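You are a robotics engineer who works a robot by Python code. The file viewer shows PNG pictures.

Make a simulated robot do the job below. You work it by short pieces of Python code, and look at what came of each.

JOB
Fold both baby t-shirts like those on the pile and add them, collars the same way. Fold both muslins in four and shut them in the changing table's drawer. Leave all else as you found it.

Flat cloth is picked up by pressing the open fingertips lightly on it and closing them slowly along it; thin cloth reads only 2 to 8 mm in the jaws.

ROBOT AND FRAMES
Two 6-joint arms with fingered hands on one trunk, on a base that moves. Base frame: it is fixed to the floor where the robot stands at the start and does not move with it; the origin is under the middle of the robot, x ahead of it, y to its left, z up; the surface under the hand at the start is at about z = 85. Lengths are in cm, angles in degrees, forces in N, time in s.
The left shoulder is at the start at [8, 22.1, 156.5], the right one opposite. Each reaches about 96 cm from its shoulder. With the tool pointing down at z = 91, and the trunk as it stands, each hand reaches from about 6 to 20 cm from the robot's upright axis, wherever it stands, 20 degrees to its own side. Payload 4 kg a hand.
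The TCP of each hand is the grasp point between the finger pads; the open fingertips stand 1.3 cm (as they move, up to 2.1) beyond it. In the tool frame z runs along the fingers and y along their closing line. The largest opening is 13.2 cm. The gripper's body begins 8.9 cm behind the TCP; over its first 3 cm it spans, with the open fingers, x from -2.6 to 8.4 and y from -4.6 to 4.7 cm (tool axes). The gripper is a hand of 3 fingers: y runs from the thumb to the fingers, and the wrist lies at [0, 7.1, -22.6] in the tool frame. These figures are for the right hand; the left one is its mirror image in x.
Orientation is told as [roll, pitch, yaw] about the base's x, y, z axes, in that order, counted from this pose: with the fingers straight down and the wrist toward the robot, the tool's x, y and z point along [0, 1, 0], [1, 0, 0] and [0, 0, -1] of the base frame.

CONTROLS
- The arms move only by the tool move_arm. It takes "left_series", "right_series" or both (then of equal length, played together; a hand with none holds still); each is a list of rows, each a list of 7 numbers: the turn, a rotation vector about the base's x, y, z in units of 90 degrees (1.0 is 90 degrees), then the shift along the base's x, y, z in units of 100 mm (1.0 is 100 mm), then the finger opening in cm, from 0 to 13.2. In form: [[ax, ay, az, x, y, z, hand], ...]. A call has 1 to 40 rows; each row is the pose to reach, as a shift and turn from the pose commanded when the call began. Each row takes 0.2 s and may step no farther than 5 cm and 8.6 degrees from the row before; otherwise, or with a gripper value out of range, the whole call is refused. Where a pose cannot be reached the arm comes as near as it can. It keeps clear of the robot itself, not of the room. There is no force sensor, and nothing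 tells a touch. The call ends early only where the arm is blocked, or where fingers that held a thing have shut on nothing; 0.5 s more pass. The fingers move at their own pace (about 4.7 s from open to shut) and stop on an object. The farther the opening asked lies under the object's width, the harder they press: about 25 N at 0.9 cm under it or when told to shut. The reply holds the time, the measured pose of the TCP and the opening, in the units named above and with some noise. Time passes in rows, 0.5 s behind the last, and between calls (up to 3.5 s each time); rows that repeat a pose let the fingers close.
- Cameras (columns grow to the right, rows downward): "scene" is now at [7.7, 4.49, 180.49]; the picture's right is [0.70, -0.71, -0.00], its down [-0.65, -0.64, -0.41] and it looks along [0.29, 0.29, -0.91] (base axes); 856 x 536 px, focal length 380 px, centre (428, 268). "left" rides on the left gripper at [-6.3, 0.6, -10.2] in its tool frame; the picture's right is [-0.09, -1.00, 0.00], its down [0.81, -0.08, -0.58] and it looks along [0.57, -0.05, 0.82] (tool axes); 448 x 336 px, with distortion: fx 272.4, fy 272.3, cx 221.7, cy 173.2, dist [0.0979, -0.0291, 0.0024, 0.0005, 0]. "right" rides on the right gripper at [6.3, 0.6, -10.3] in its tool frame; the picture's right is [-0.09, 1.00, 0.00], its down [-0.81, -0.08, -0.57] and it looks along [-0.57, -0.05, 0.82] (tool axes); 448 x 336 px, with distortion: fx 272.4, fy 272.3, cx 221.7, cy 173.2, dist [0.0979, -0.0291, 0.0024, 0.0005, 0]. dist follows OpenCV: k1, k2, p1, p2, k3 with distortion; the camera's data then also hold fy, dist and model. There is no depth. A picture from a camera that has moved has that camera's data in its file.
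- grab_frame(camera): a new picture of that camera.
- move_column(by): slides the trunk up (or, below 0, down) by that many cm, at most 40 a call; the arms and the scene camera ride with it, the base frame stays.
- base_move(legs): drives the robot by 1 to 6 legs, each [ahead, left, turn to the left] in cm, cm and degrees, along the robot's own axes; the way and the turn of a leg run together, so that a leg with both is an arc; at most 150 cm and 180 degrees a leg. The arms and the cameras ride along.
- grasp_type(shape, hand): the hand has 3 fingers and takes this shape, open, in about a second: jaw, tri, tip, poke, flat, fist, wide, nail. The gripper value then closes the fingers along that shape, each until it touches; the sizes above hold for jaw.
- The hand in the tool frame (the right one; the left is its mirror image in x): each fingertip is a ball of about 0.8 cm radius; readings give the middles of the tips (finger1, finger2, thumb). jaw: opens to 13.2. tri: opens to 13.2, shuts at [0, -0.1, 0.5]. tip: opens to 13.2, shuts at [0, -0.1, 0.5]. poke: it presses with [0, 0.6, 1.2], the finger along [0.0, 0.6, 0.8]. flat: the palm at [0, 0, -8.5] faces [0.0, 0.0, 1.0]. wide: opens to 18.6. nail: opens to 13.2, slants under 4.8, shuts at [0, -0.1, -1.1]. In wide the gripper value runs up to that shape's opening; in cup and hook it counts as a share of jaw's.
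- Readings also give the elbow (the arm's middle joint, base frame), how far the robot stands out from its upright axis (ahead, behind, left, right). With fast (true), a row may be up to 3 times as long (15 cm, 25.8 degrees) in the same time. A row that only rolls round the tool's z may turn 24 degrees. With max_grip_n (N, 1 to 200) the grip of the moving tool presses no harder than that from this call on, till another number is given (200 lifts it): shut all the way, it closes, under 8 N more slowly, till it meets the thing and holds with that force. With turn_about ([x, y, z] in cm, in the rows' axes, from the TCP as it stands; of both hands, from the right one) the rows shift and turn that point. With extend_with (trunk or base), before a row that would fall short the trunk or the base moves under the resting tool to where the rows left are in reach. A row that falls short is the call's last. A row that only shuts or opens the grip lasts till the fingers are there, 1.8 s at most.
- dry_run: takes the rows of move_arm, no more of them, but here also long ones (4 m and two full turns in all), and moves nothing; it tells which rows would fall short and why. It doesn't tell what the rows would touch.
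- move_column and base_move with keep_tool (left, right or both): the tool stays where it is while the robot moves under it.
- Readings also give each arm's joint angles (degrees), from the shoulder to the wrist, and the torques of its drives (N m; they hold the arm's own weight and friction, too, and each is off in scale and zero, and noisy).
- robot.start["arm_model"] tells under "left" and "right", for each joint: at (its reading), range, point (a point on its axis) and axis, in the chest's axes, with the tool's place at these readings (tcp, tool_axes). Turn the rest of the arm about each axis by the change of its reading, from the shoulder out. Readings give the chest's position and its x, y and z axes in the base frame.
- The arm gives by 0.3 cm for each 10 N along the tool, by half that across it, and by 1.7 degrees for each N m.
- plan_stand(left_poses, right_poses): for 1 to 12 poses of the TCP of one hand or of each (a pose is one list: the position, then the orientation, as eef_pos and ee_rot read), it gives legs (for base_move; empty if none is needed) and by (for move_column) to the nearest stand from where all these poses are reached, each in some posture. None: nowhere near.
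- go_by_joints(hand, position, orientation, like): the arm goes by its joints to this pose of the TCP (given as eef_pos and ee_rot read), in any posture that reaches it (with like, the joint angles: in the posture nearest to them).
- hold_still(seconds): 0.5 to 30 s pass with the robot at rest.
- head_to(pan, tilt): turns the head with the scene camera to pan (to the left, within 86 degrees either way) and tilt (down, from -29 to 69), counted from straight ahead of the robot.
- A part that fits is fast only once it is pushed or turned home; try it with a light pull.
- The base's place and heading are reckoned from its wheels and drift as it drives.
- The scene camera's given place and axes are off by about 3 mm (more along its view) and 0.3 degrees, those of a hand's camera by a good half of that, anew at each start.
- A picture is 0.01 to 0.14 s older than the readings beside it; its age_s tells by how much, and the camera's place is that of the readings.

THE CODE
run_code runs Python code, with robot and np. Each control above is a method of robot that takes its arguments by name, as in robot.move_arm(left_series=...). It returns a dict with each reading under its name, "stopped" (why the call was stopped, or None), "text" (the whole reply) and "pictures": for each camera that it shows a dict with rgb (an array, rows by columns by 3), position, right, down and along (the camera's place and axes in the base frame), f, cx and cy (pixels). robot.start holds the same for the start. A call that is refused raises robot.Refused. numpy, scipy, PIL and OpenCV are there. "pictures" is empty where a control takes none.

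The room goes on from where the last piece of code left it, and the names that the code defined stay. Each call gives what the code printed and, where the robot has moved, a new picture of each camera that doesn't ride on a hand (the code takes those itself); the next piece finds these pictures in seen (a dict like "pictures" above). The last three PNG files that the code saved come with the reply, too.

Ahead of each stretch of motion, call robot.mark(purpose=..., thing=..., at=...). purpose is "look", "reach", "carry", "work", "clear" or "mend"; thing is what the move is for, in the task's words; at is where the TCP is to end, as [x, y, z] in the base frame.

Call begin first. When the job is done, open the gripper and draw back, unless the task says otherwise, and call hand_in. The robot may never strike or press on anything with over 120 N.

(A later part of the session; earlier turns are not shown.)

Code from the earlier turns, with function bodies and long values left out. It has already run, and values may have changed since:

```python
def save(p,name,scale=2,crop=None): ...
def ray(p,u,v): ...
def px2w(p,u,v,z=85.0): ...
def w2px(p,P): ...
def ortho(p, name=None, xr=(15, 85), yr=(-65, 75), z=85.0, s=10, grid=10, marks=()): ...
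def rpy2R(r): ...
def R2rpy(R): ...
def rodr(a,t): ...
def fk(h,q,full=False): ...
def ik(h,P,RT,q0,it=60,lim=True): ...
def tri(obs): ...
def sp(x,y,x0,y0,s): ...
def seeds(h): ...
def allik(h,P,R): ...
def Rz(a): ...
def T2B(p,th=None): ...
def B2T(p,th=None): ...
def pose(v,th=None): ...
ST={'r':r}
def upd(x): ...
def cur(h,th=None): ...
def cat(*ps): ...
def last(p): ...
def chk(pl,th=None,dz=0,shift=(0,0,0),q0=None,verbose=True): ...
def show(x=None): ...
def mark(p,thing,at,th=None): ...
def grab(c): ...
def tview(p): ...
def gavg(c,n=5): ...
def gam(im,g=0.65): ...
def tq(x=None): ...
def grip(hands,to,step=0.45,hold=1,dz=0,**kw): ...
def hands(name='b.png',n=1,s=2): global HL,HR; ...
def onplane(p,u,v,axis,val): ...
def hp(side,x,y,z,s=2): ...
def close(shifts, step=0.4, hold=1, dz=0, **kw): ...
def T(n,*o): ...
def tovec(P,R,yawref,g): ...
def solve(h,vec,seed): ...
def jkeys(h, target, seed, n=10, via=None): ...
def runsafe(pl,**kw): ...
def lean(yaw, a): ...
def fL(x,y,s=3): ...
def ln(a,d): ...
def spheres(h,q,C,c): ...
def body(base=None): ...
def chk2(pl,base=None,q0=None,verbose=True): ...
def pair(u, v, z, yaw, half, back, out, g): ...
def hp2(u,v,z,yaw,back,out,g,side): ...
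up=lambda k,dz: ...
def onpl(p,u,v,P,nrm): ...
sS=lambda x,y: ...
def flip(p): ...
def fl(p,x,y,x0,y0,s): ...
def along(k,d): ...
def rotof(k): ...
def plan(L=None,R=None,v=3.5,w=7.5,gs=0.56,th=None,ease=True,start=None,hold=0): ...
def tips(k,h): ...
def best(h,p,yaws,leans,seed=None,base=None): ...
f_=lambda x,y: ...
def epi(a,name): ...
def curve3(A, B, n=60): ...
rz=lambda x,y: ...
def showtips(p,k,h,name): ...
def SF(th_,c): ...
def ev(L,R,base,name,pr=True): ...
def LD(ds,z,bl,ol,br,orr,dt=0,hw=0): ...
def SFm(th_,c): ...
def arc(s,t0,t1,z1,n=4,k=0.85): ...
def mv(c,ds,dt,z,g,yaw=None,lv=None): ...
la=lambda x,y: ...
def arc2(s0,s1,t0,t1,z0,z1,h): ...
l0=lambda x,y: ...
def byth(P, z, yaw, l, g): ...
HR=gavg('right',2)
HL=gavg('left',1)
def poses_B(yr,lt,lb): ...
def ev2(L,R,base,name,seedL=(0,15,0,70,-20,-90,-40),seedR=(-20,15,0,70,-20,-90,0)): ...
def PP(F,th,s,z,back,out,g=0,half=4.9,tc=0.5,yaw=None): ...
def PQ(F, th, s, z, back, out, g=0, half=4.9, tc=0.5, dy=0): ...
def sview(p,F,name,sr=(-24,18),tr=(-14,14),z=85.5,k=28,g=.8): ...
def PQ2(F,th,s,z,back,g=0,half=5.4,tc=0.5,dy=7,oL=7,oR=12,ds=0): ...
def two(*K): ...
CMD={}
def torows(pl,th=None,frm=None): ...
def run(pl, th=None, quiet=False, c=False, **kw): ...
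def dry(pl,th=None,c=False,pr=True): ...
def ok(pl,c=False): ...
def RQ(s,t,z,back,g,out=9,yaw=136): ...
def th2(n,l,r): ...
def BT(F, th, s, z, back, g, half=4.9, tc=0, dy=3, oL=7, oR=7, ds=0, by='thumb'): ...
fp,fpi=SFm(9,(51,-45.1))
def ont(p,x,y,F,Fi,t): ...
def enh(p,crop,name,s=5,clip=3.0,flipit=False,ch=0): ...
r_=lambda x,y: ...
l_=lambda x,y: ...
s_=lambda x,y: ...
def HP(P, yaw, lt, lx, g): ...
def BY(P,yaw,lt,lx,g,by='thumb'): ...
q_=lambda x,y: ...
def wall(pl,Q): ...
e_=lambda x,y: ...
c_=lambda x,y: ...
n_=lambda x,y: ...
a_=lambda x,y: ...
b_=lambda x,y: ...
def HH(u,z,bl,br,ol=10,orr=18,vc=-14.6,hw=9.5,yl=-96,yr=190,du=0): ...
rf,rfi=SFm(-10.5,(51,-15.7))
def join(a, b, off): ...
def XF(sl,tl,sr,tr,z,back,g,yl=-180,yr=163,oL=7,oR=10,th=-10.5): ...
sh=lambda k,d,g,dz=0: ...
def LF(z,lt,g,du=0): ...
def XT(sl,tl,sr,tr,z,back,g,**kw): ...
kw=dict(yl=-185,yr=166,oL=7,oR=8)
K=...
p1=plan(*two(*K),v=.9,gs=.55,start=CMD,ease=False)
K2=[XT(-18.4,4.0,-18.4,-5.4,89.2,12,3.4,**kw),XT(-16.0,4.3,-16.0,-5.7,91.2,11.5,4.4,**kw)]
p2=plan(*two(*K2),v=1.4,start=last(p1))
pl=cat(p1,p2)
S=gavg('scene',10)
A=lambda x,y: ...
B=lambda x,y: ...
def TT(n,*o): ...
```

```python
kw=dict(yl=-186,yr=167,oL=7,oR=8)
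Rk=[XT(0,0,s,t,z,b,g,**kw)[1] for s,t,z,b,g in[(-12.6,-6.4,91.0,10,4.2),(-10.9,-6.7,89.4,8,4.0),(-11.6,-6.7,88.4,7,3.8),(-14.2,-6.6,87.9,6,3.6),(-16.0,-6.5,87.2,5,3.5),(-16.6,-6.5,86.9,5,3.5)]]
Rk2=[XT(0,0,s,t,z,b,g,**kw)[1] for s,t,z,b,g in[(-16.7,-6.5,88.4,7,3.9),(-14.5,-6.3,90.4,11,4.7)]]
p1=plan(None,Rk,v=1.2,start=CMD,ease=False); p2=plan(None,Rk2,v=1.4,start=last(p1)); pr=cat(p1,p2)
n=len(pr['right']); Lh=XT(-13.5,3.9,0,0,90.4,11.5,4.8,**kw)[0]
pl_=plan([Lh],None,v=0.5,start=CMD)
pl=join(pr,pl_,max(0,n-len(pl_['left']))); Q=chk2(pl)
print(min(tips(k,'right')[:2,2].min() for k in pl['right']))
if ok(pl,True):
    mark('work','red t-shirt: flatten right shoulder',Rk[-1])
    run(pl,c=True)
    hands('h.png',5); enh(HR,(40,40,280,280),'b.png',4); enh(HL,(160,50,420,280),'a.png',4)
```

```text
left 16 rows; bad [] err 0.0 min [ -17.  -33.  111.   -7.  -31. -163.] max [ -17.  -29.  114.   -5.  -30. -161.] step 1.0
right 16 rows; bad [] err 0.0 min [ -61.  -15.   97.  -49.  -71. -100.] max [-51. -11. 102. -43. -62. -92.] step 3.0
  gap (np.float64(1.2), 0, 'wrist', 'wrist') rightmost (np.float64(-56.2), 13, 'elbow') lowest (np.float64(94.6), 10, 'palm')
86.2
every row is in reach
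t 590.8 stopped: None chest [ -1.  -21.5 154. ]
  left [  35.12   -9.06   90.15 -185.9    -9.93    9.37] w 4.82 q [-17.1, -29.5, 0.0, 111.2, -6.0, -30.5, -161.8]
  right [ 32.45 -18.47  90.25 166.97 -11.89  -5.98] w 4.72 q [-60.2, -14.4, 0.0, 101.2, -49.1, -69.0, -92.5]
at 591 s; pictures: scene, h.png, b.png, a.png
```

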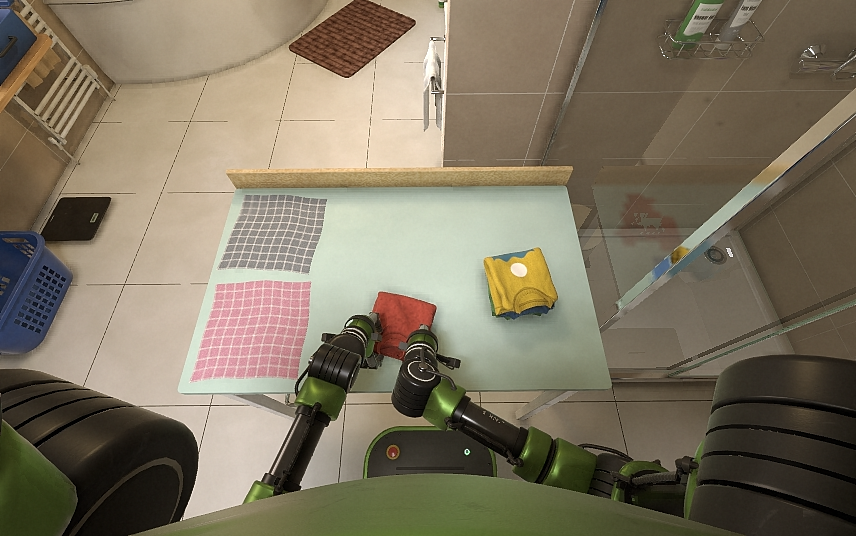

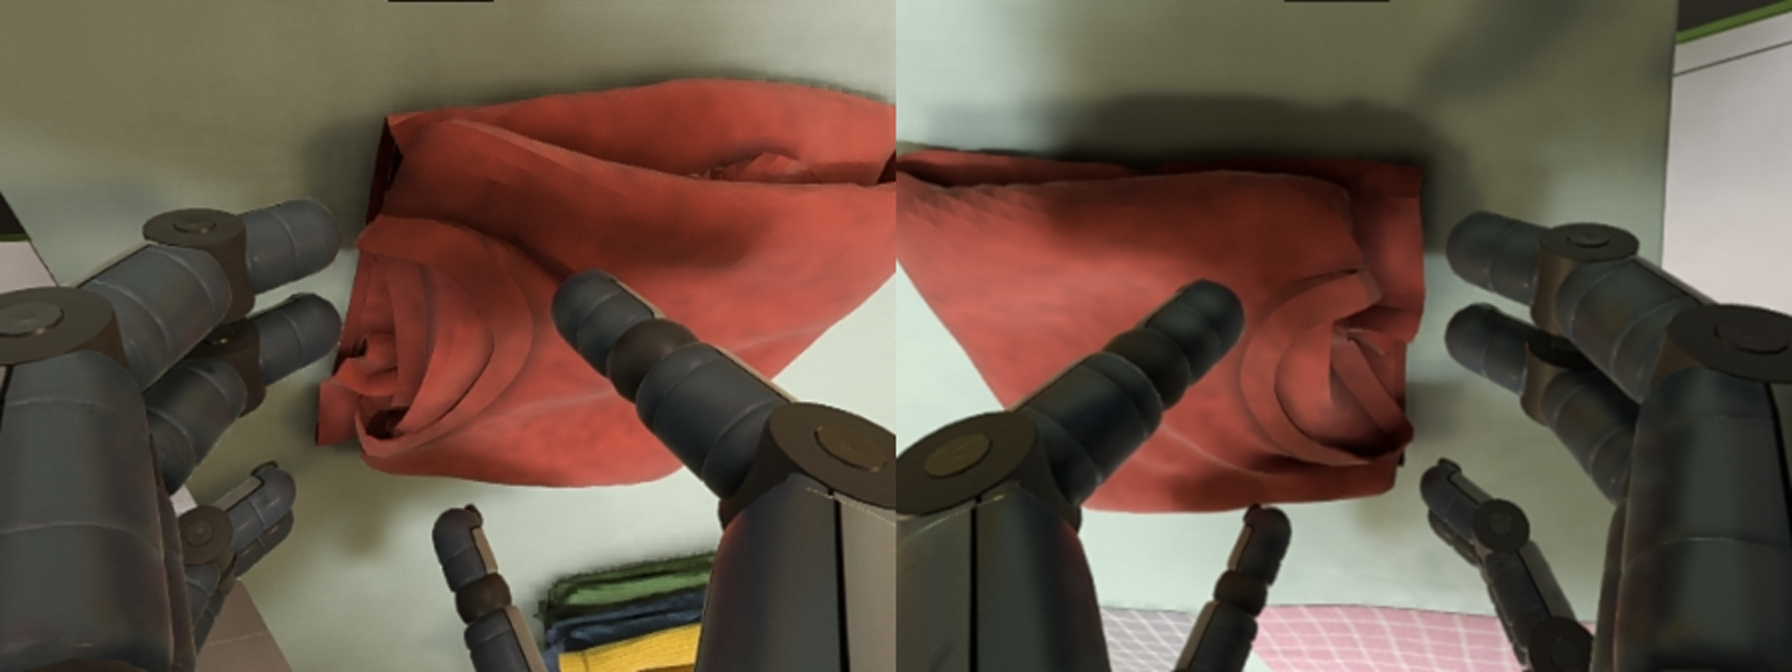

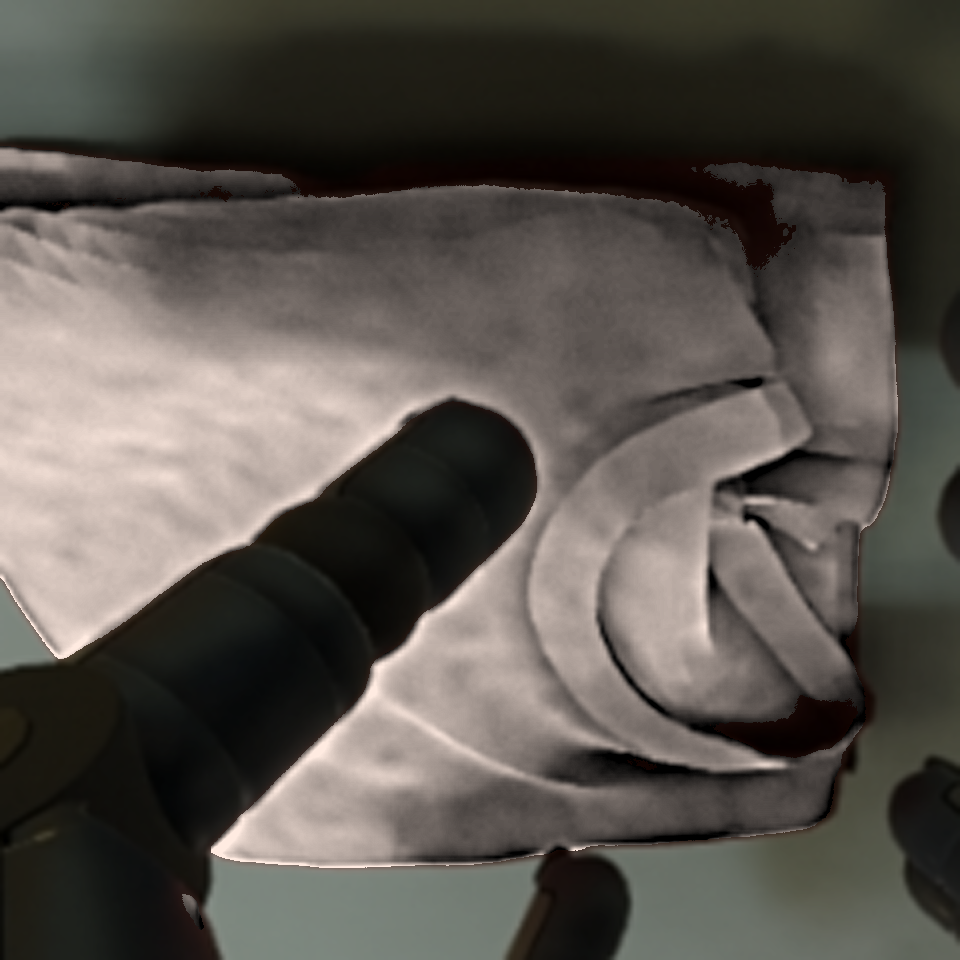

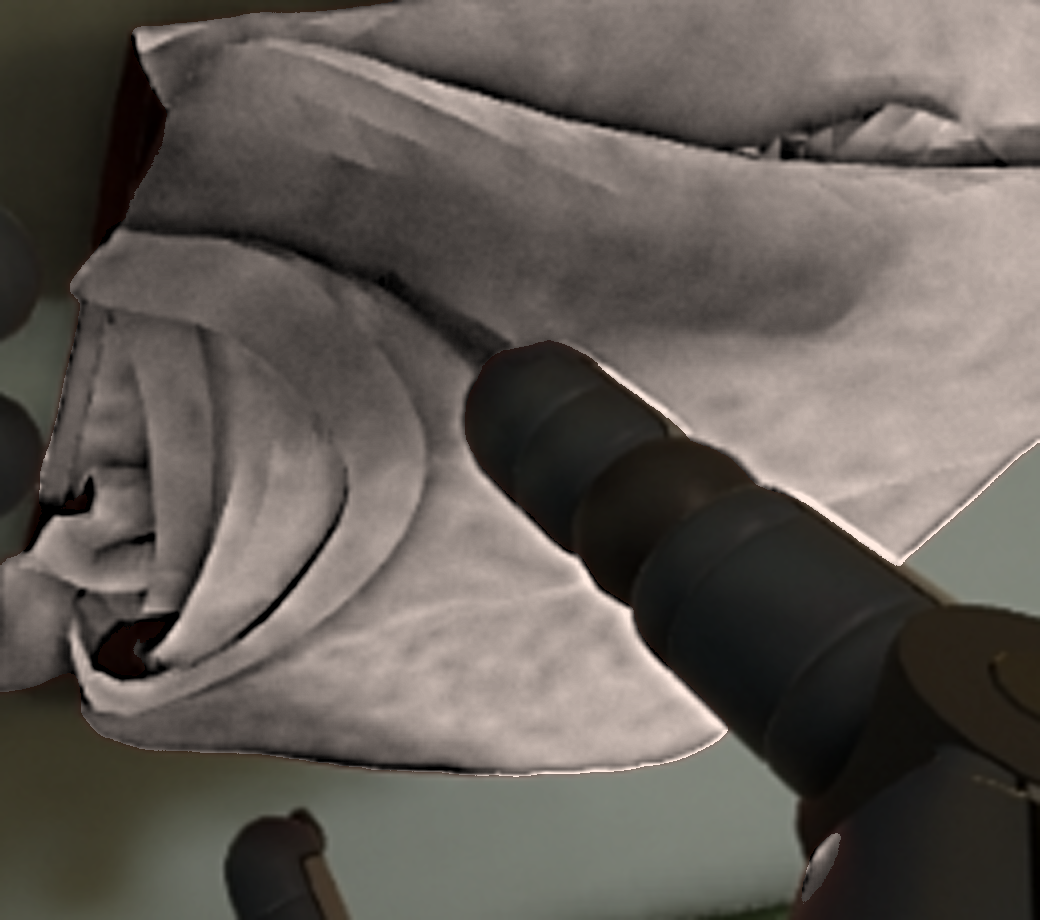

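```python
def TU(n,*o):
    X,e=tri(list(o)); print(n,X.round(1),e); return X
l=lambda x,y:(HL,*sp(x,y,0,0,2)); r=lambda x,y:(HR,*sp(x-896,y,0,0,2))
hR=TU('hemR',l(318,445),r(1421,168)); hL=TU('hemL',l(388,117),r(1404,463))
TU('colL',l(357,245),r(1412,435)); TU('colR',l(357,412),r(1381,297)); TU('shL',l(430,125),r(1390,485))
S=gavg('scene',8)
ortho(S,'o.png',(24,56),(-32,0),86.3,28,5)
print(np.degrees(np.arctan2(-(hL-hR)[0],(hL-hR)[1])))
```

```text
hemR [ 30.8 -19.2  85.6] [array([-0.3, -0. ]), array([-0.5,  0.1])]
hemL [34.5 -6.5 85.7] [array([0.4, 0.1]), array([ 0.2, -0. ])]
colL [33.4 -9.4 86.6] [array([0.2, 0. ]), array([ 0.1, -0. ])]
colR [ 32.6 -16.2  86.7] [array([-0.1, -0. ]), array([-0.1,  0. ])]
shL [35.2 -6.3 86.7] [array([-2.8, -0.6]), array([-1.6,  0.2])]
-16.18410015160625
at 591 s; pictures: o.png
```

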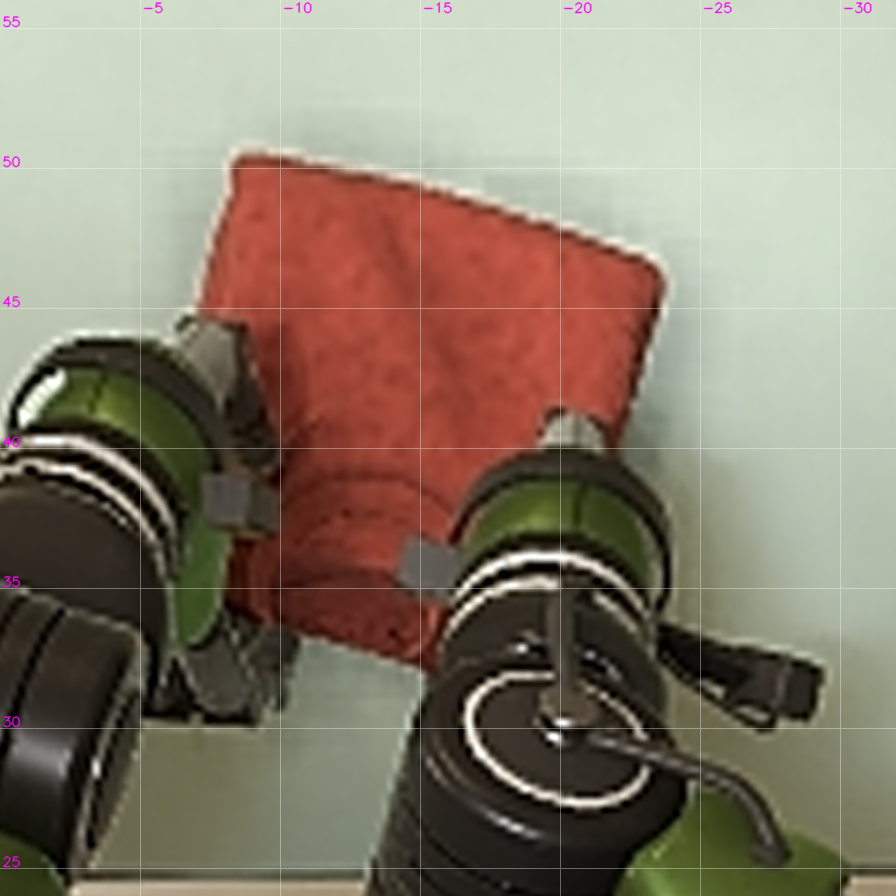

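```python
gf,gfi=SFm(-16,(32.65,-12.85))
def GB(s,z,back,g): return BT(gf,-16,s,z,back,g,half=4.8,tc=-0.1,dy=4,oL=7,oR=7,ds=-0.1)
K=[GB(5.3,88.9,11,5.0),GB(5.4,87.15,11,5.0)]
for h,k in zip(('left','right'),K[-1]): print([(gfi(t),t[2]) for t in tips(k,h)])
pl=plan(*two(*K),v=1.2,start=CMD); Q=chk2(pl)
KC=[GB(5.4,87.15,np.degrees(np.arcsin(1.3/(g+1.7))),g) for g in(3.7,2.6,1.6)]
chk2(plan(*two(*KC),start=last(pl)),q0={h:Q[h][-1] for h in Q})
if ok(pl,True):
    mark('reach','red t-shirt: folded packet',K[-1][0])
    run(pl,c=True); tq()
    hands('h.png',4)
```

```text
[(array([-1.1,  3. ]), np.float64(86.0)), (array([-1.3,  5.3]), np.float64(85.7)), (array([5.3, 4.7]), np.float64(87.1))]
[(array([-1.1, -5.6]), np.float64(85.7)), (array([-0.9, -3.1]), np.float64(86.0)), (array([ 5.4, -4.9]), np.float64(87.1))]
left 5 rows; bad [1, 2, 3, 4] err 4.3 min [ -15.  -29.  104.    0.  -30. -172.] max [ -13.  -26.  110.   10.  -27. -170.] step 9.0
right 5 rows; bad [] err 0.0 min [-61. -13.  91. -51. -74. -91.] max [-60.  -9.  99. -50. -71. -84.] step 3.0
  gap (np.float64(0.6), 2, 'wrist', 'wrist') rightmost (np.float64(-55.2), 0, 'elbow') lowest (np.float64(93.8), 4, 'cam')
left 8 rows; bad [0, 1, 2, 3, 4, 5, 6, 7] err 11.0 min [ -13.  -28.  101.   11.  -27. -172.] max [ -11.  -26.  104.   28.  -12. -172.] step 5.0
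right 8 rows; bad [] err 0.0 min [-65.  -9.  85. -65. -74. -84.] max [-60.  -9.  91. -52. -72. -73.] step 3.0
  gap (np.float64(0.7), 6, 'wrist', 'wrist') rightmost (np.float64(-53.3), 0, 'elbow') lowest (np.float64(92.3), 7, 'cam')
left hand would fall short: row 2, 3, 4, 5 (row 2: joint 6 at its end (1 is at the shoulder); short by 0.5 cm and 2.0 degrees; no clear posture reaches the last pose from here; it does with the base 10.0 cm ahead and 0.0 to the left; it does with the tool turned by [2.0, -15.0, 2.0] degrees about the base axes; with extend_with the robot looks for a place from which the rows are in reach)
at 591 s; pictures: scene
```

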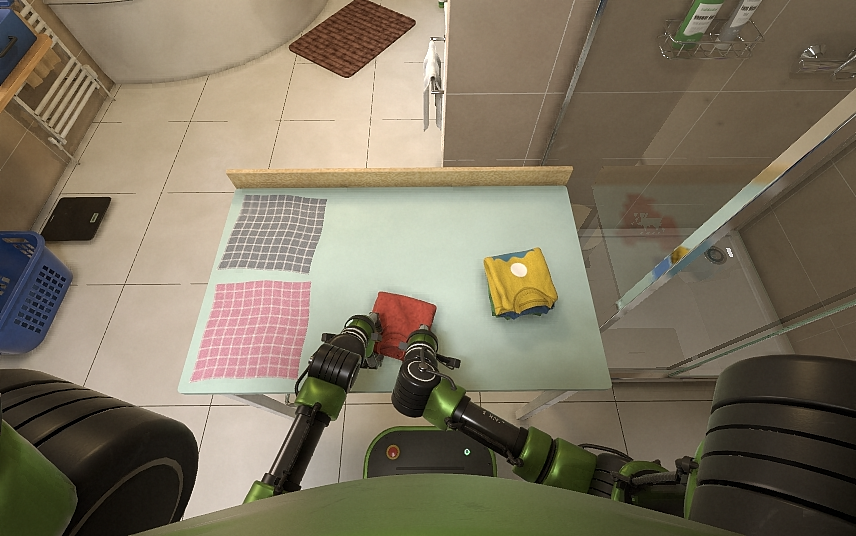

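```python
def TB(F,th,s,t,z,yaw,back,out,g):
    # one pose by the thumb tip; the wrist leans back (against th) and by out toward +t
    k=[*F(s,t),z,yaw,*(np.array(ln(back,th+180))+ln(out,th+90)),g]; P,R=pose(k); d=B2T(R@np.array([0,-(g/2+.85),.4]))
    return [k[0]-d[0],k[1]-d[1],k[2]-d[2]]+k[3:]
q0={h:ST['r'][h+'_joint angles'] for h in('left','right')}
for yl,oL,oR in[(-186,4,9),(-186,2,11),(-188,2,11),(-184,5,8),(-190,0,12)]:
    G=[(5.0,11),(2.6,17.6),(1.6,23.2)]
    L=[TB(gf,-16,5.3,4.9,87.15,yl,b,oL,g) for g,b in G]+[TB(gf,-16,7,4.9,100,yl,15,oL,1)]; R=[TB(gf,-16,5.5,-4.9,87.15,160,b,-oR,g) for g,b in G]+[TB(gf,-16,7,-4.9,100,160,15,-oR,1)]
    ev2(L,R,(0,0,0,0),str((yl,oL,oR)),q0['left'],q0['right'])
    print('   ',[(gfi(t),float(t[2])) for t in tips(L[0],'left')],[(gfi(t),float(t[2])) for t in tips(R[0],'right')])
```

```text
(-186, 4, 9) errL [0.0, 0.0, 0.0, 0.0] errR [0.0, 0.0, 0.0, 0.0]
    gap [(-0.6, 'wri', 'wri'), (-0.4, 'wri', 'wri'), (-0.0, 'wri', 'wri'), (-0.8, 'wri', 'wri')]
    j6 [-28. -19. -11. -45.] [-70. -71. -73. -79.] j7 [-157. -151. -135. -163.] [ -83.  -77.  -72. -101.]
    [(array([-0.9,  2.5]), 86.0), (array([-1.3,  4.9]), 85.8), (array([5.2, 4.9]), 87.1)] [(array([-1.1, -5.6]), 85.7), (array([-0.9, -3.1]), 86.1), (array([ 5.4, -4.9]), 87.1)]
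(-186, 2, 11) errL [0.0, 0.0, 0.0, 0.0] errR [0.0, 0.0, 0.0, 0.0]
    gap [(-0.5, 'wri', 'wri'), (-0.2, 'wri', 'wri'), (0.4, 'wri', 'wri'), (-0.8, 'wri', 'wri')]
    j6 [-29. -20. -13. -45.] [-68. -69. -71. -78.] j7 [-151. -143. -124. -161.] [-81. -75. -70. -99.]
    [(array([-0.9,  2.5]), 85.9), (array([-1.3,  4.9]), 85.8), (array([5.2, 4.9]), 87.1)] [(array([-1.1, -5.5]), 85.6), (array([-0.9, -3.1]), 86.1), (array([ 5.4, -4.9]), 87.1)]
(-188, 2, 11) errL [0.0, 0.0, 0.0, 0.0] errR [0.0, 0.0, 0.0, 0.0]
    gap [(-0.2, 'wri', 'wri'), (0.0, 'wri', 'wri'), (0.4, 'wri', 'wri'), (-0.5, 'wri', 'wri')]
    j6 [-28. -19. -12. -45.] [-68. -69. -71. -78.] j7 [-157. -149. -132. -164.] [-81. -75. -70. -99.]
    [(array([-1. ,  2.8]), 85.9), (array([-1.3,  5.1]), 85.8), (array([5.2, 4.9]), 87.1)] [(array([-1.1, -5.5]), 85.6), (array([-0.9, -3.1]), 86.1), (array([ 5.4, -4.9]), 87.1)]
(-184, 5, 8) errL [0.0, 0.0, 0.0, 0.0] errR [0.0, 0.0, 0.0, 0.0]
    gap [(-1.0, 'wri', 'wri'), (-0.7, 'wri', 'wri'), (-0.3, 'wri', 'wri'), (-1.1, 'wri', 'wri')]
    j6 [-29. -20. -12. -45.] [-71. -71. -73. -80.] j7 [-154. -148. -133. -161.] [ -83.  -78.  -73. -101.]
    [(array([-0.8,  2.3]), 86.1), (array([-1.3,  4.7]), 85.8), (array([5.2, 4.9]), 87.1)] [(array([-1.1, -5.6]), 85.7), (array([-0.9, -3.1]), 86.0), (array([ 5.4, -4.9]), 87.1)]
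(-190, 0, 12) errL [0.0, 0.0, 0.0, 0.0] errR [0.0, 0.0, 0.0, 0.0]
    gap [(-0.2, 'wri', 'wri'), (0.0, 'wri', 'wri'), (0.6, 'wri', 'wri'), (-0.6, 'wri', 'wri')]
    j6 [-28. -19. -12. -45.] [-67. -68. -70. -77.] j7 [-157. -148. -129. -166.] [-81. -74. -69. -99.]
    [(array([-1.,  3.]), 85.8), (array([-1.3,  5.4]), 85.8), (array([5.2, 4.9]), 87.1)] [(array([-1.1, -5.5]), 85.6), (array([-0.9, -3.1]), 86.2), (array([ 5.4, -4.9]), 87.1)]
at 591 s; pictures: none, as the robot has not moved
```

```python
G=[(5.0,11),(2.6,17.6),(1.6,23.2)]
for yl,oL,oR in[(-188,3,10),(-187,4,10)]:
    L=[TB(gf,-16,5.3,4.9,87.15,yl,b,oL,g) for g,b in G]+[TB(gf,-16,7,4.9,100,yl,15,oL,1)]; R=[TB(gf,-16,5.5,-4.9,87.15,161,b,-oR,g) for g,b in G]+[TB(gf,-16,7,-4.9,100,161,15,-oR,1)]
    ev2(L,R,(0,0,0,-7),str((yl,oL,oR)),q0['left'],q0['right'])
def PP(s,z,back,g=0,th=6,tc=0,half=4.9,oL=4,oR=10):
    return ([*fp(s,tc+half),z,th-172,*(np.array(ln(back,th+180))+ln(oL,th+90)),g],[*fp(s,tc-half),z,th+177,*(np.array(ln(back,th+180))+ln(oR,th-90)),g])
K=[PP(5.4,109,12),PP(5.4,105.3,15),PP(1.7,102.6,22),PP(-2.3,98.3,29),PP(-5.6,94,33),PP(-13,94,20)]
for dv in(-21,-15,-10):
    Q=ev2(*two(*K),(0,dv,0,-7),'pile dv %d'%dv,q0['left'],q0['right'])
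    C,c=body((0,dv,0,-7)); print('   right v min',[round(min((B[:,1]-rb)[B[:,0]+rb>42],default=0),1) for B,rb,nb in[spheres('right',q,C,c) for q in Q['right']]])
```

```text
(-188, 3, 10) errL [0.0, 0.0, 0.0, 0.0] errR [0.0, 0.0, 0.0, 0.0]
    gap [(-0.4, 'wri', 'wri'), (-0.1, 'wri', 'wri'), (0.0, 'wri', 'wri'), (-0.8, 'wri', 'wri')]
    j6 [-39. -29. -21. -57.] [-76. -75. -76. -86.] j7 [-163. -160. -155. -168.] [ -92.  -87.  -83. -110.]
(-187, 4, 10) errL [0.0, 0.0, 0.0, 0.0] errR [0.0, 0.0, 0.0, 0.0]
    gap [(-0.2, 'wri', 'wri'), (0.1, 'wri', 'wri'), (0.2, 'wri', 'wri'), (-0.5, 'wri', 'wri')]
    j6 [-39. -29. -21. -57.] [-76. -75. -76. -86.] j7 [-163. -160. -156. -167.] [ -92.  -87.  -83. -110.]
pile dv -21 errL [0.0, 0.0, 0.0, 0.0, 0.0, 0.0] errR [0.0, 0.0, 0.0, 0.0, 0.0, 0.0]
    gap [(-1.4, 'wri', 'wri'), (-1.3, 'wri', 'wri'), (-1.2, 'wri', 'wri'), (-0.8, 'wri', 'wri'), (-0.0, 'wri', 'wri'), (-0.2, 'wri', 'wri')]
    j6 [-83. -75. -68. -62. -61. -74.] [-76. -66. -54. -36. -24. -39.] j7 [-145. -140. -131. -114.  -98. -107.] [-164. -163. -160. -151. -134. -147.]
   right v min [np.float64(-61.3), np.float64(-61.4), np.float64(-62.0), np.float64(-61.4), np.float64(-61.9), np.float64(-53.8)]
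pile dv -15 errL [0.0, 0.0, 0.0, 0.0, 0.0, 0.0] errR [0.0, 0.0, 0.0, 0.0, 0.5, 1.3]
    gap [(-1.2, 'wri', 'wri'), (-1.1, 'wri', 'wri'), (-1.0, 'wri', 'wri'), (-0.6, 'wri', 'wri'), (-0.1, 'wri', 'wri'), (-0.0, 'wri', 'wri')]
    j6 [-85. -77. -72. -67. -67. -79.] [-77. -67. -53. -34. -19. -36.] j7 [-139. -134. -125. -110.  -96. -104.] [-171. -171. -171. -172. -172. -172.]
   right v min [np.float64(-61.3), np.float64(-61.4), np.float64(-62.1), np.float64(-61.4), np.float64(-61.9), np.float64(-53.6)]
pile dv -10 errL [0.0, 0.0, 0.0, 0.0, 0.0, 0.0] errR [1.7, 2.2, 3.5, 6.8, 13.4, 10.4]
    gap [(-1.0, 'wri', 'wri'), (-0.9, 'wri', 'wri'), (-0.6, 'wri', 'wri'), (0.2, 'wri', 'wri'), (0.8, 'fin', 'fin'), (1.3, 'fin', 'fin')]
    j6 [-85. -78. -74. -71. -71. -82.] [-78. -68. -55. -37. -27. -43.] j7 [-134. -130. -121. -106.  -94. -101.] [-172. -172. -172. -172. -172. -172.]
   right v min [np.float64(-61.3), np.float64(-61.4), np.float64(-62.1), np.float64(-60.3), np.float64(-59.9), np.float64(-53.9)]
at 591 s; pictures: none, as the robot has not moved
```

```python
def GP(z,b,g): return (TB(gf,-16,5.3,4.9,z,-187,b,4,g),TB(gf,-16,5.5,-4.9,z,161,b,-10,g))
mark('reach','red t-shirt: folded packet',GP(87.15,11,5)[0])
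x=upd(robot.move_column(by=-7,keep_tool='both')); show()
K=[GP(88.9,11,5.0),GP(87.15,11,5.0)]
pl=plan(*two(*K),v=1.2); Q=chk2(pl)
if ok(pl):
    run(pl); tq()
    hands('h.png',4)
```

```text
t 592.4 stopped: None chest [ -1.  -21.5 147.2]
  left [  35.16   -9.07   90.21 -185.9    -9.93    9.37] w 4.82 q [-17.1, -31.2, 0.0, 123.6, -4.6, -41.1, -163.6]
  right [ 32.45 -18.44  90.26 166.98 -11.99  -5.96] w 4.72 q [-60.2, -15.1, 0.0, 113.0, -46.6, -76.5, -101.1]
left 5 rows; bad [] err 0.0 min [ -18.  -30.  117.   -7.  -41. -164.] max [ -17.  -29.  122.   -5.  -38. -163.] step 2.0
right 5 rows; bad [] err 0.0 min [-60. -14. 105. -49. -78. -99.] max [-60. -13. 111. -47. -75. -92.] step 4.0
  gap (np.float64(-0.2), 2, 'wrist', 'wrist') rightmost (np.float64(-56.0), 0, 'elbow') lowest (np.float64(94.1), 4, 'cam')
every row is in reach
t 594.0 stopped: None chest [ -1.1 -21.5 147.3]
  left [  35.73   -9.16   87.09 -187.2    -9.65    6.7 ] w 5.0 q [-19.1, -29.1, 0.0, 117.5, -8.8, -38.2, -161.6]
  right [ 33.31 -17.95  87.17 160.96 -13.33  -6.28] w 5.0 q [-60.2, -13.2, 0.0, 105.8, -49.1, -76.1, -91.8]
    left tq [-0.12, -0.37, 0.7, 8.96, -0.23, 0.46, 0.15] tips [[-1.2, 3.24, 0.5], [1.2, 3.26, 0.53], [0.03, -3.47, 0.41]]
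    right tq [0.14, 3.67, -1.03, 6.32, -0.27, 0.09, 0.04] tips [[1.2, 3.13, 0.36], [-1.2, 3.24, 0.45], [-0.04, -3.41, 0.4]]
at 594 s; pictures: scene, h.png
```

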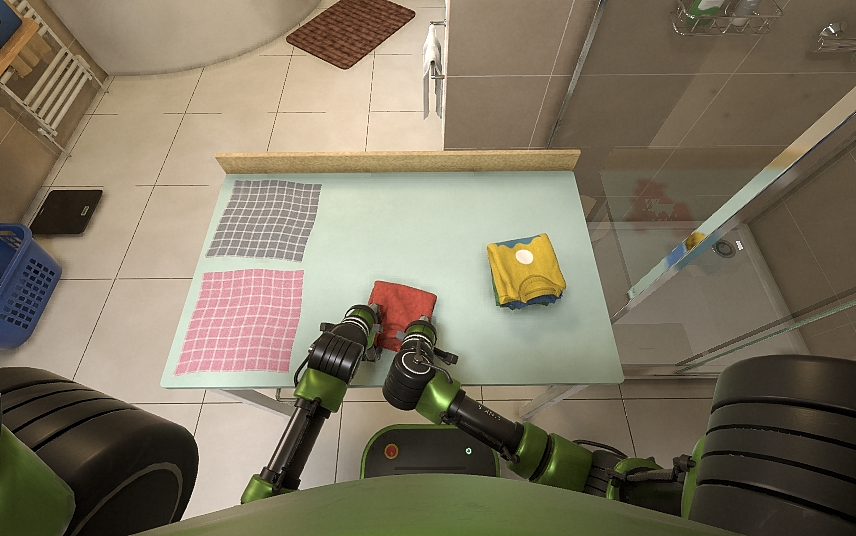

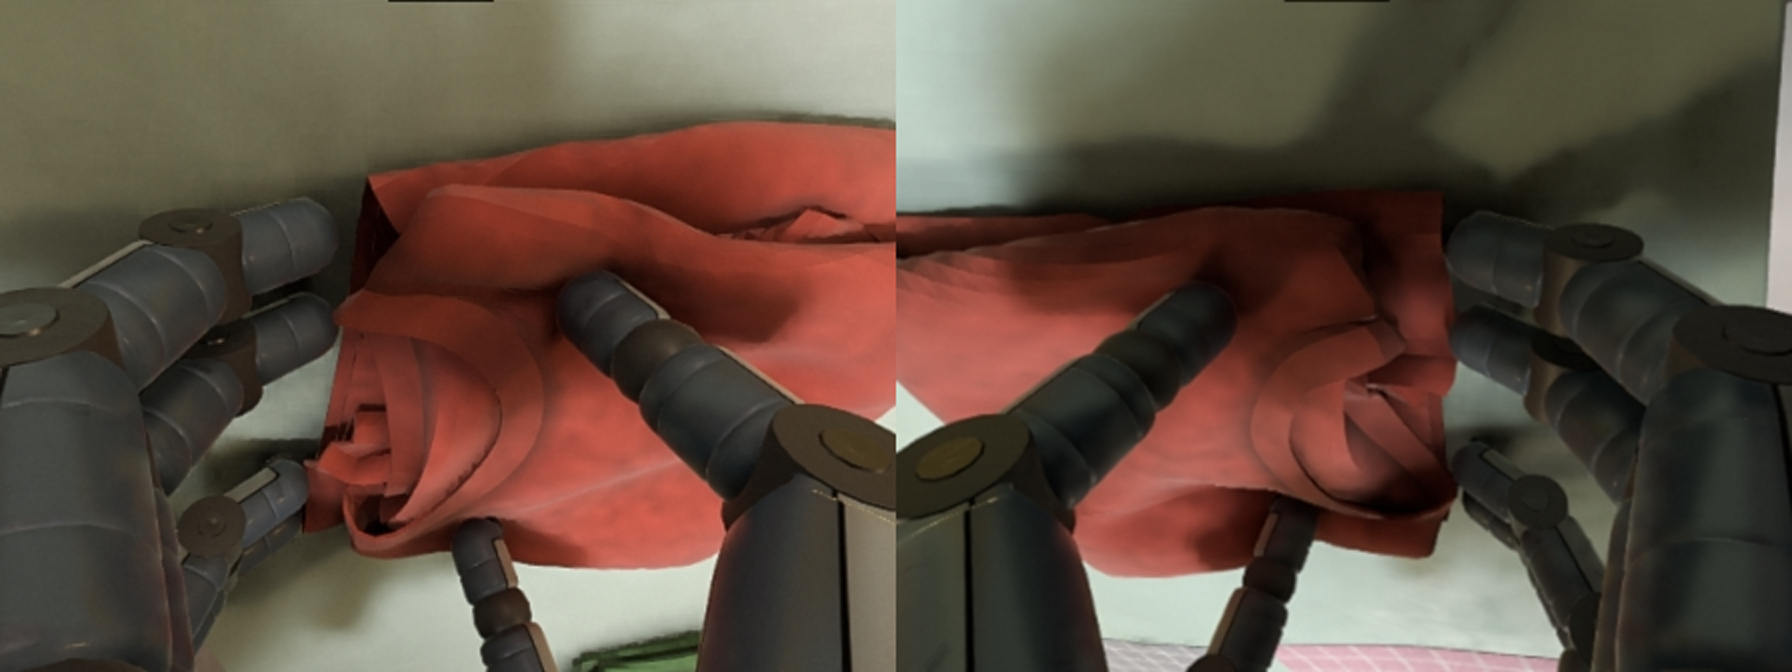

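```python
la=lambda g:np.degrees(np.arcsin(1.12/(g+1.7)))
K=[GP(86.92,la(g),g) for g in(4.7,3.6,2.6,1.6)]
K.append(tuple(list(k[:6])+[0] for k in K[-1]))
pl=plan(*two(*K),gs=.4,w=3,start=CMD,ease=False,hold=1); Q=chk2(pl)
if ok(pl,True):
    run(pl,c=True); tq()
    hands('h.png',5); enh(HL,(100,50,380,300),'a.png',4); enh(HR,(60,60,340,310),'b.png',4)
```

```text
left 14 rows; bad [] err 0.0 min [ -18.  -30.  114.  -11.  -39. -164.] max [ -18.  -28.  116.   -7.  -25. -159.] step 4.0
right 14 rows; bad [] err 0.0 min [-62. -13. 101. -59. -75. -93.] max [-59. -13. 105. -48. -74. -85.] step 3.0
  gap (np.float64(-0.1), 0, 'wrist', 'wrist') rightmost (np.float64(-55.3), 13, 'elbow') lowest (np.float64(93.3), 8, 'cam')
every row is in reach
t 598.4 stopped: None chest [ -1.  -21.5 147.3]
  left [  37.39   -9.38   86.85 -187.47  -18.22    9.08] w 0.86 q [-18.8, -30.8, 0.0, 114.7, -13.2, -25.1, -157.3]
  right [ 35.   -18.54  86.73 160.96 -21.97  -4.12] w 1.04 q [-62.7, -13.3, 0.0, 101.9, -59.6, -75.0, -84.5]
    left tq [0.62, -1.04, -0.06, 8.64, -0.25, 0.46, 0.03] tips [[-1.22, 0.89, 0.4], [1.22, 0.83, 0.41], [-0.02, -0.79, 0.14]]
    right tq [0.32, 4.13, -0.54, 6.96, -0.64, 0.1, 0.09] tips [[1.19, 0.91, 0.45], [-1.26, 1.03, 0.37], [-0.02, -1.05, 0.19]]
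at 599 s; pictures: scene, h.png, a.png, b.png
```

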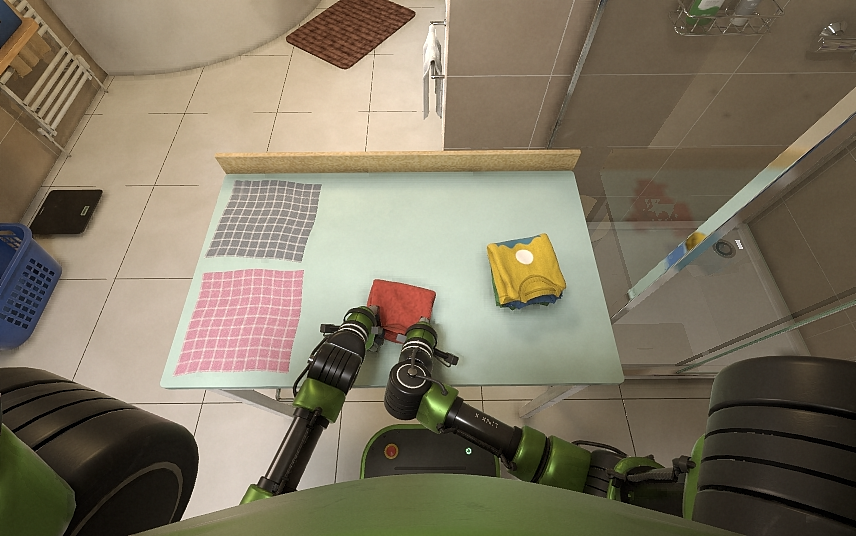

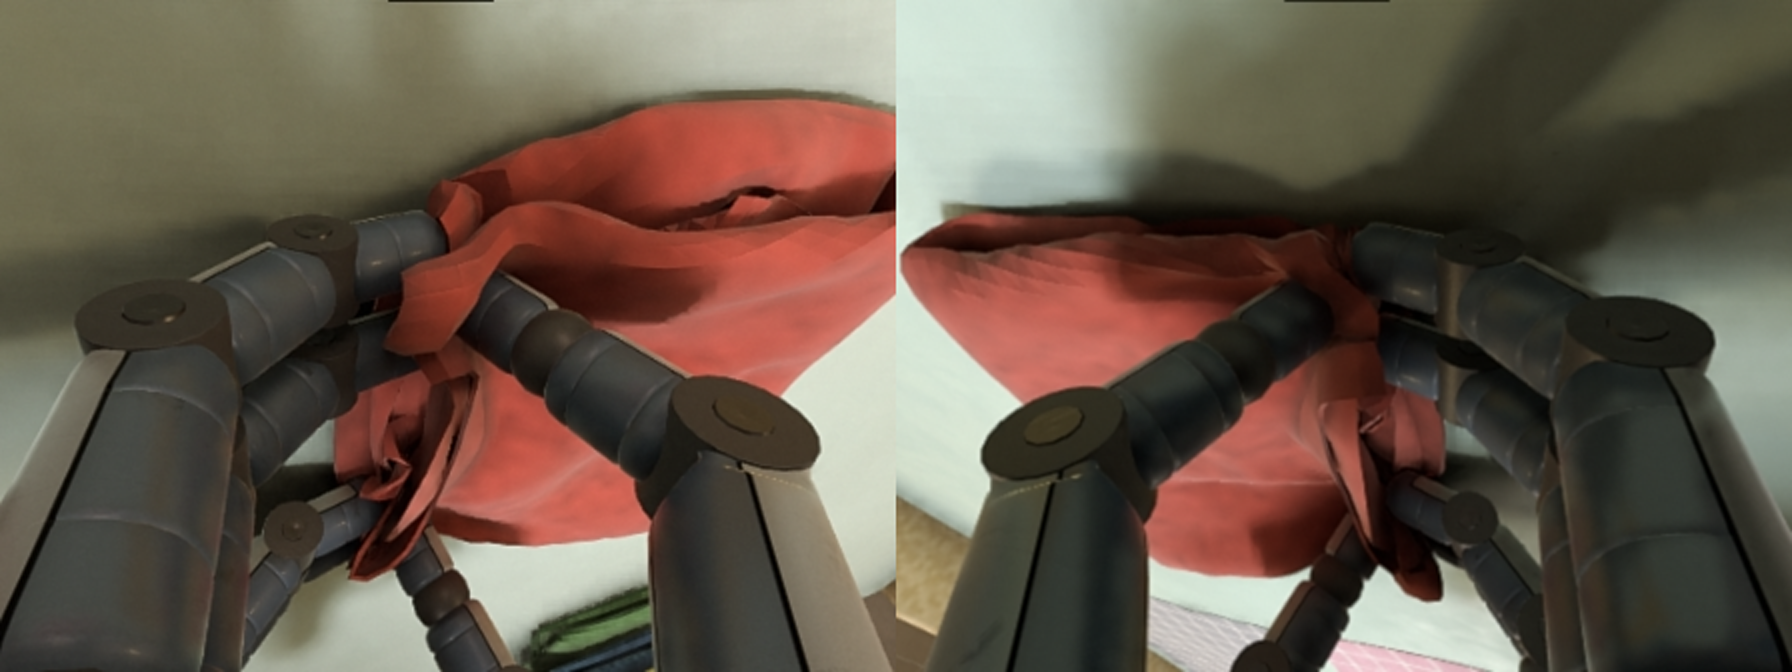

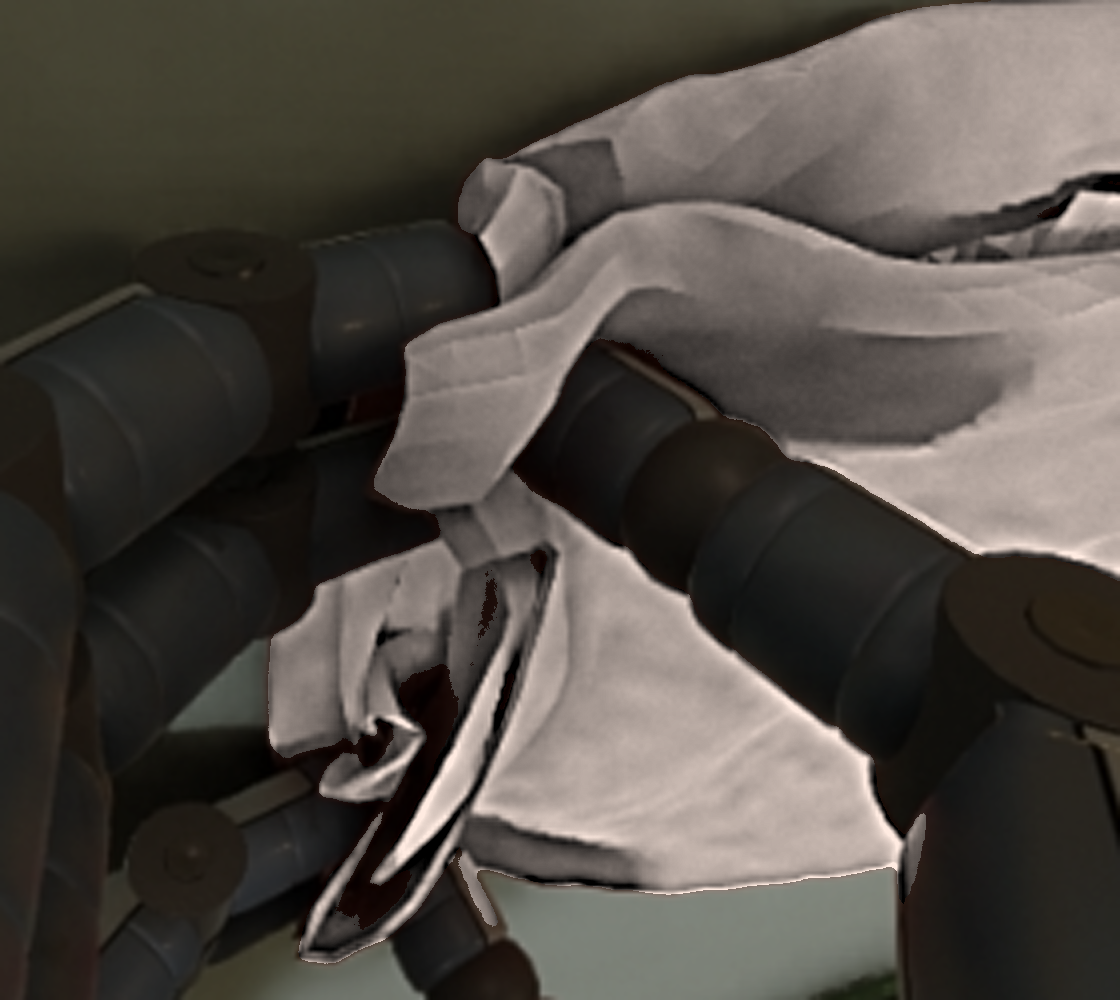

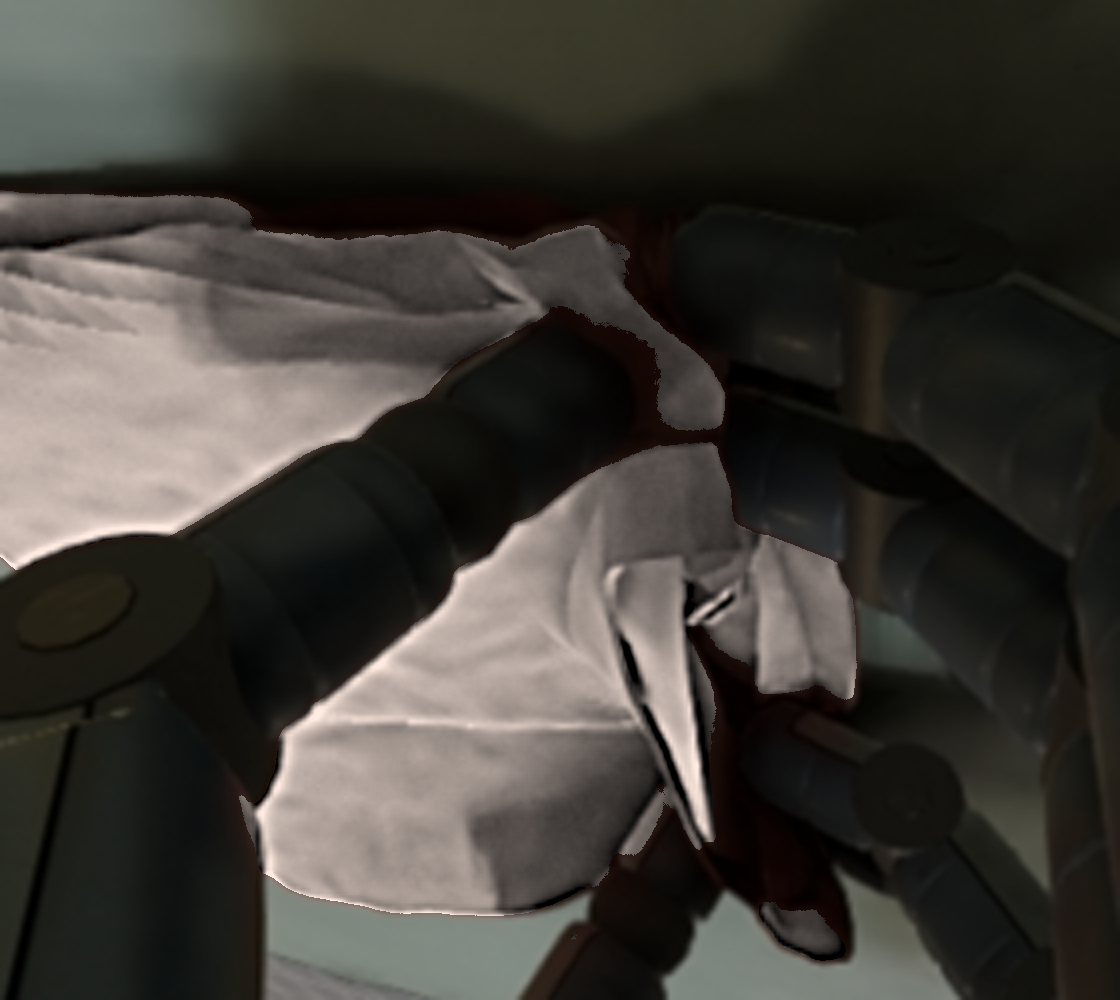

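```python
def GH(s,z,b,oL=4,oR=10): return ([*gf(s-.05,4.75),z,-187,*(np.array(ln(b,164))+ln(oL,74)),0],[*gf(s+.1,-4.85),z,161,*(np.array(ln(b,164))+ln(oR,-106)),0])
print(gfi(CMD['left']),gfi(CMD['right']))
K=[GH(3.9,89,20),GH(4.8,92.5,19)]
pl=plan(*two(*K),v=1.4,start=CMD); Q=chk2(pl)
if ok(pl,True):
    mark('carry','red t-shirt',(*fp(-5.6,0),94))
    run(pl,c=True)
    hands('h.png',5); enh(HL,(100,50,380,300),'a.png',4); enh(HR,(60,60,340,310),'b.png',4)
```

```text
[3.6 4.7] [ 3.8 -4.8]
left 6 rows; bad [] err 0.0 min [ -18.  -31.  115.  -10.  -36. -164.] max [ -17.  -29.  124.   -7.  -26. -160.] step 3.0
right 6 rows; bad [] err 0.0 min [-62. -13. 103. -59. -78. -95.] max [-60. -13. 111. -56. -75. -86.] step 2.0
  gap (np.float64(-0.0), 5, 'wrist', 'wrist') rightmost (np.float64(-55.5), 2, 'elbow') lowest (np.float64(94.0), 0, 'cam')
every row is in reach
t 600.2 stopped: None chest [ -1.  -21.5 147.2]
  left [  38.51   -9.57   92.43 -187.4   -17.13    8.95] w 0.76 q [-18.0, -29.7, 0.0, 123.9, -8.0, -36.1, -162.9]
  right [ 36.09 -18.9   92.37 160.98 -21.37  -4.26] w 0.68 q [-60.2, -13.4, 0.0, 111.7, -56.5, -78.1, -94.6]
at 600 s; pictures: scene, h.png, a.png, b.png
```

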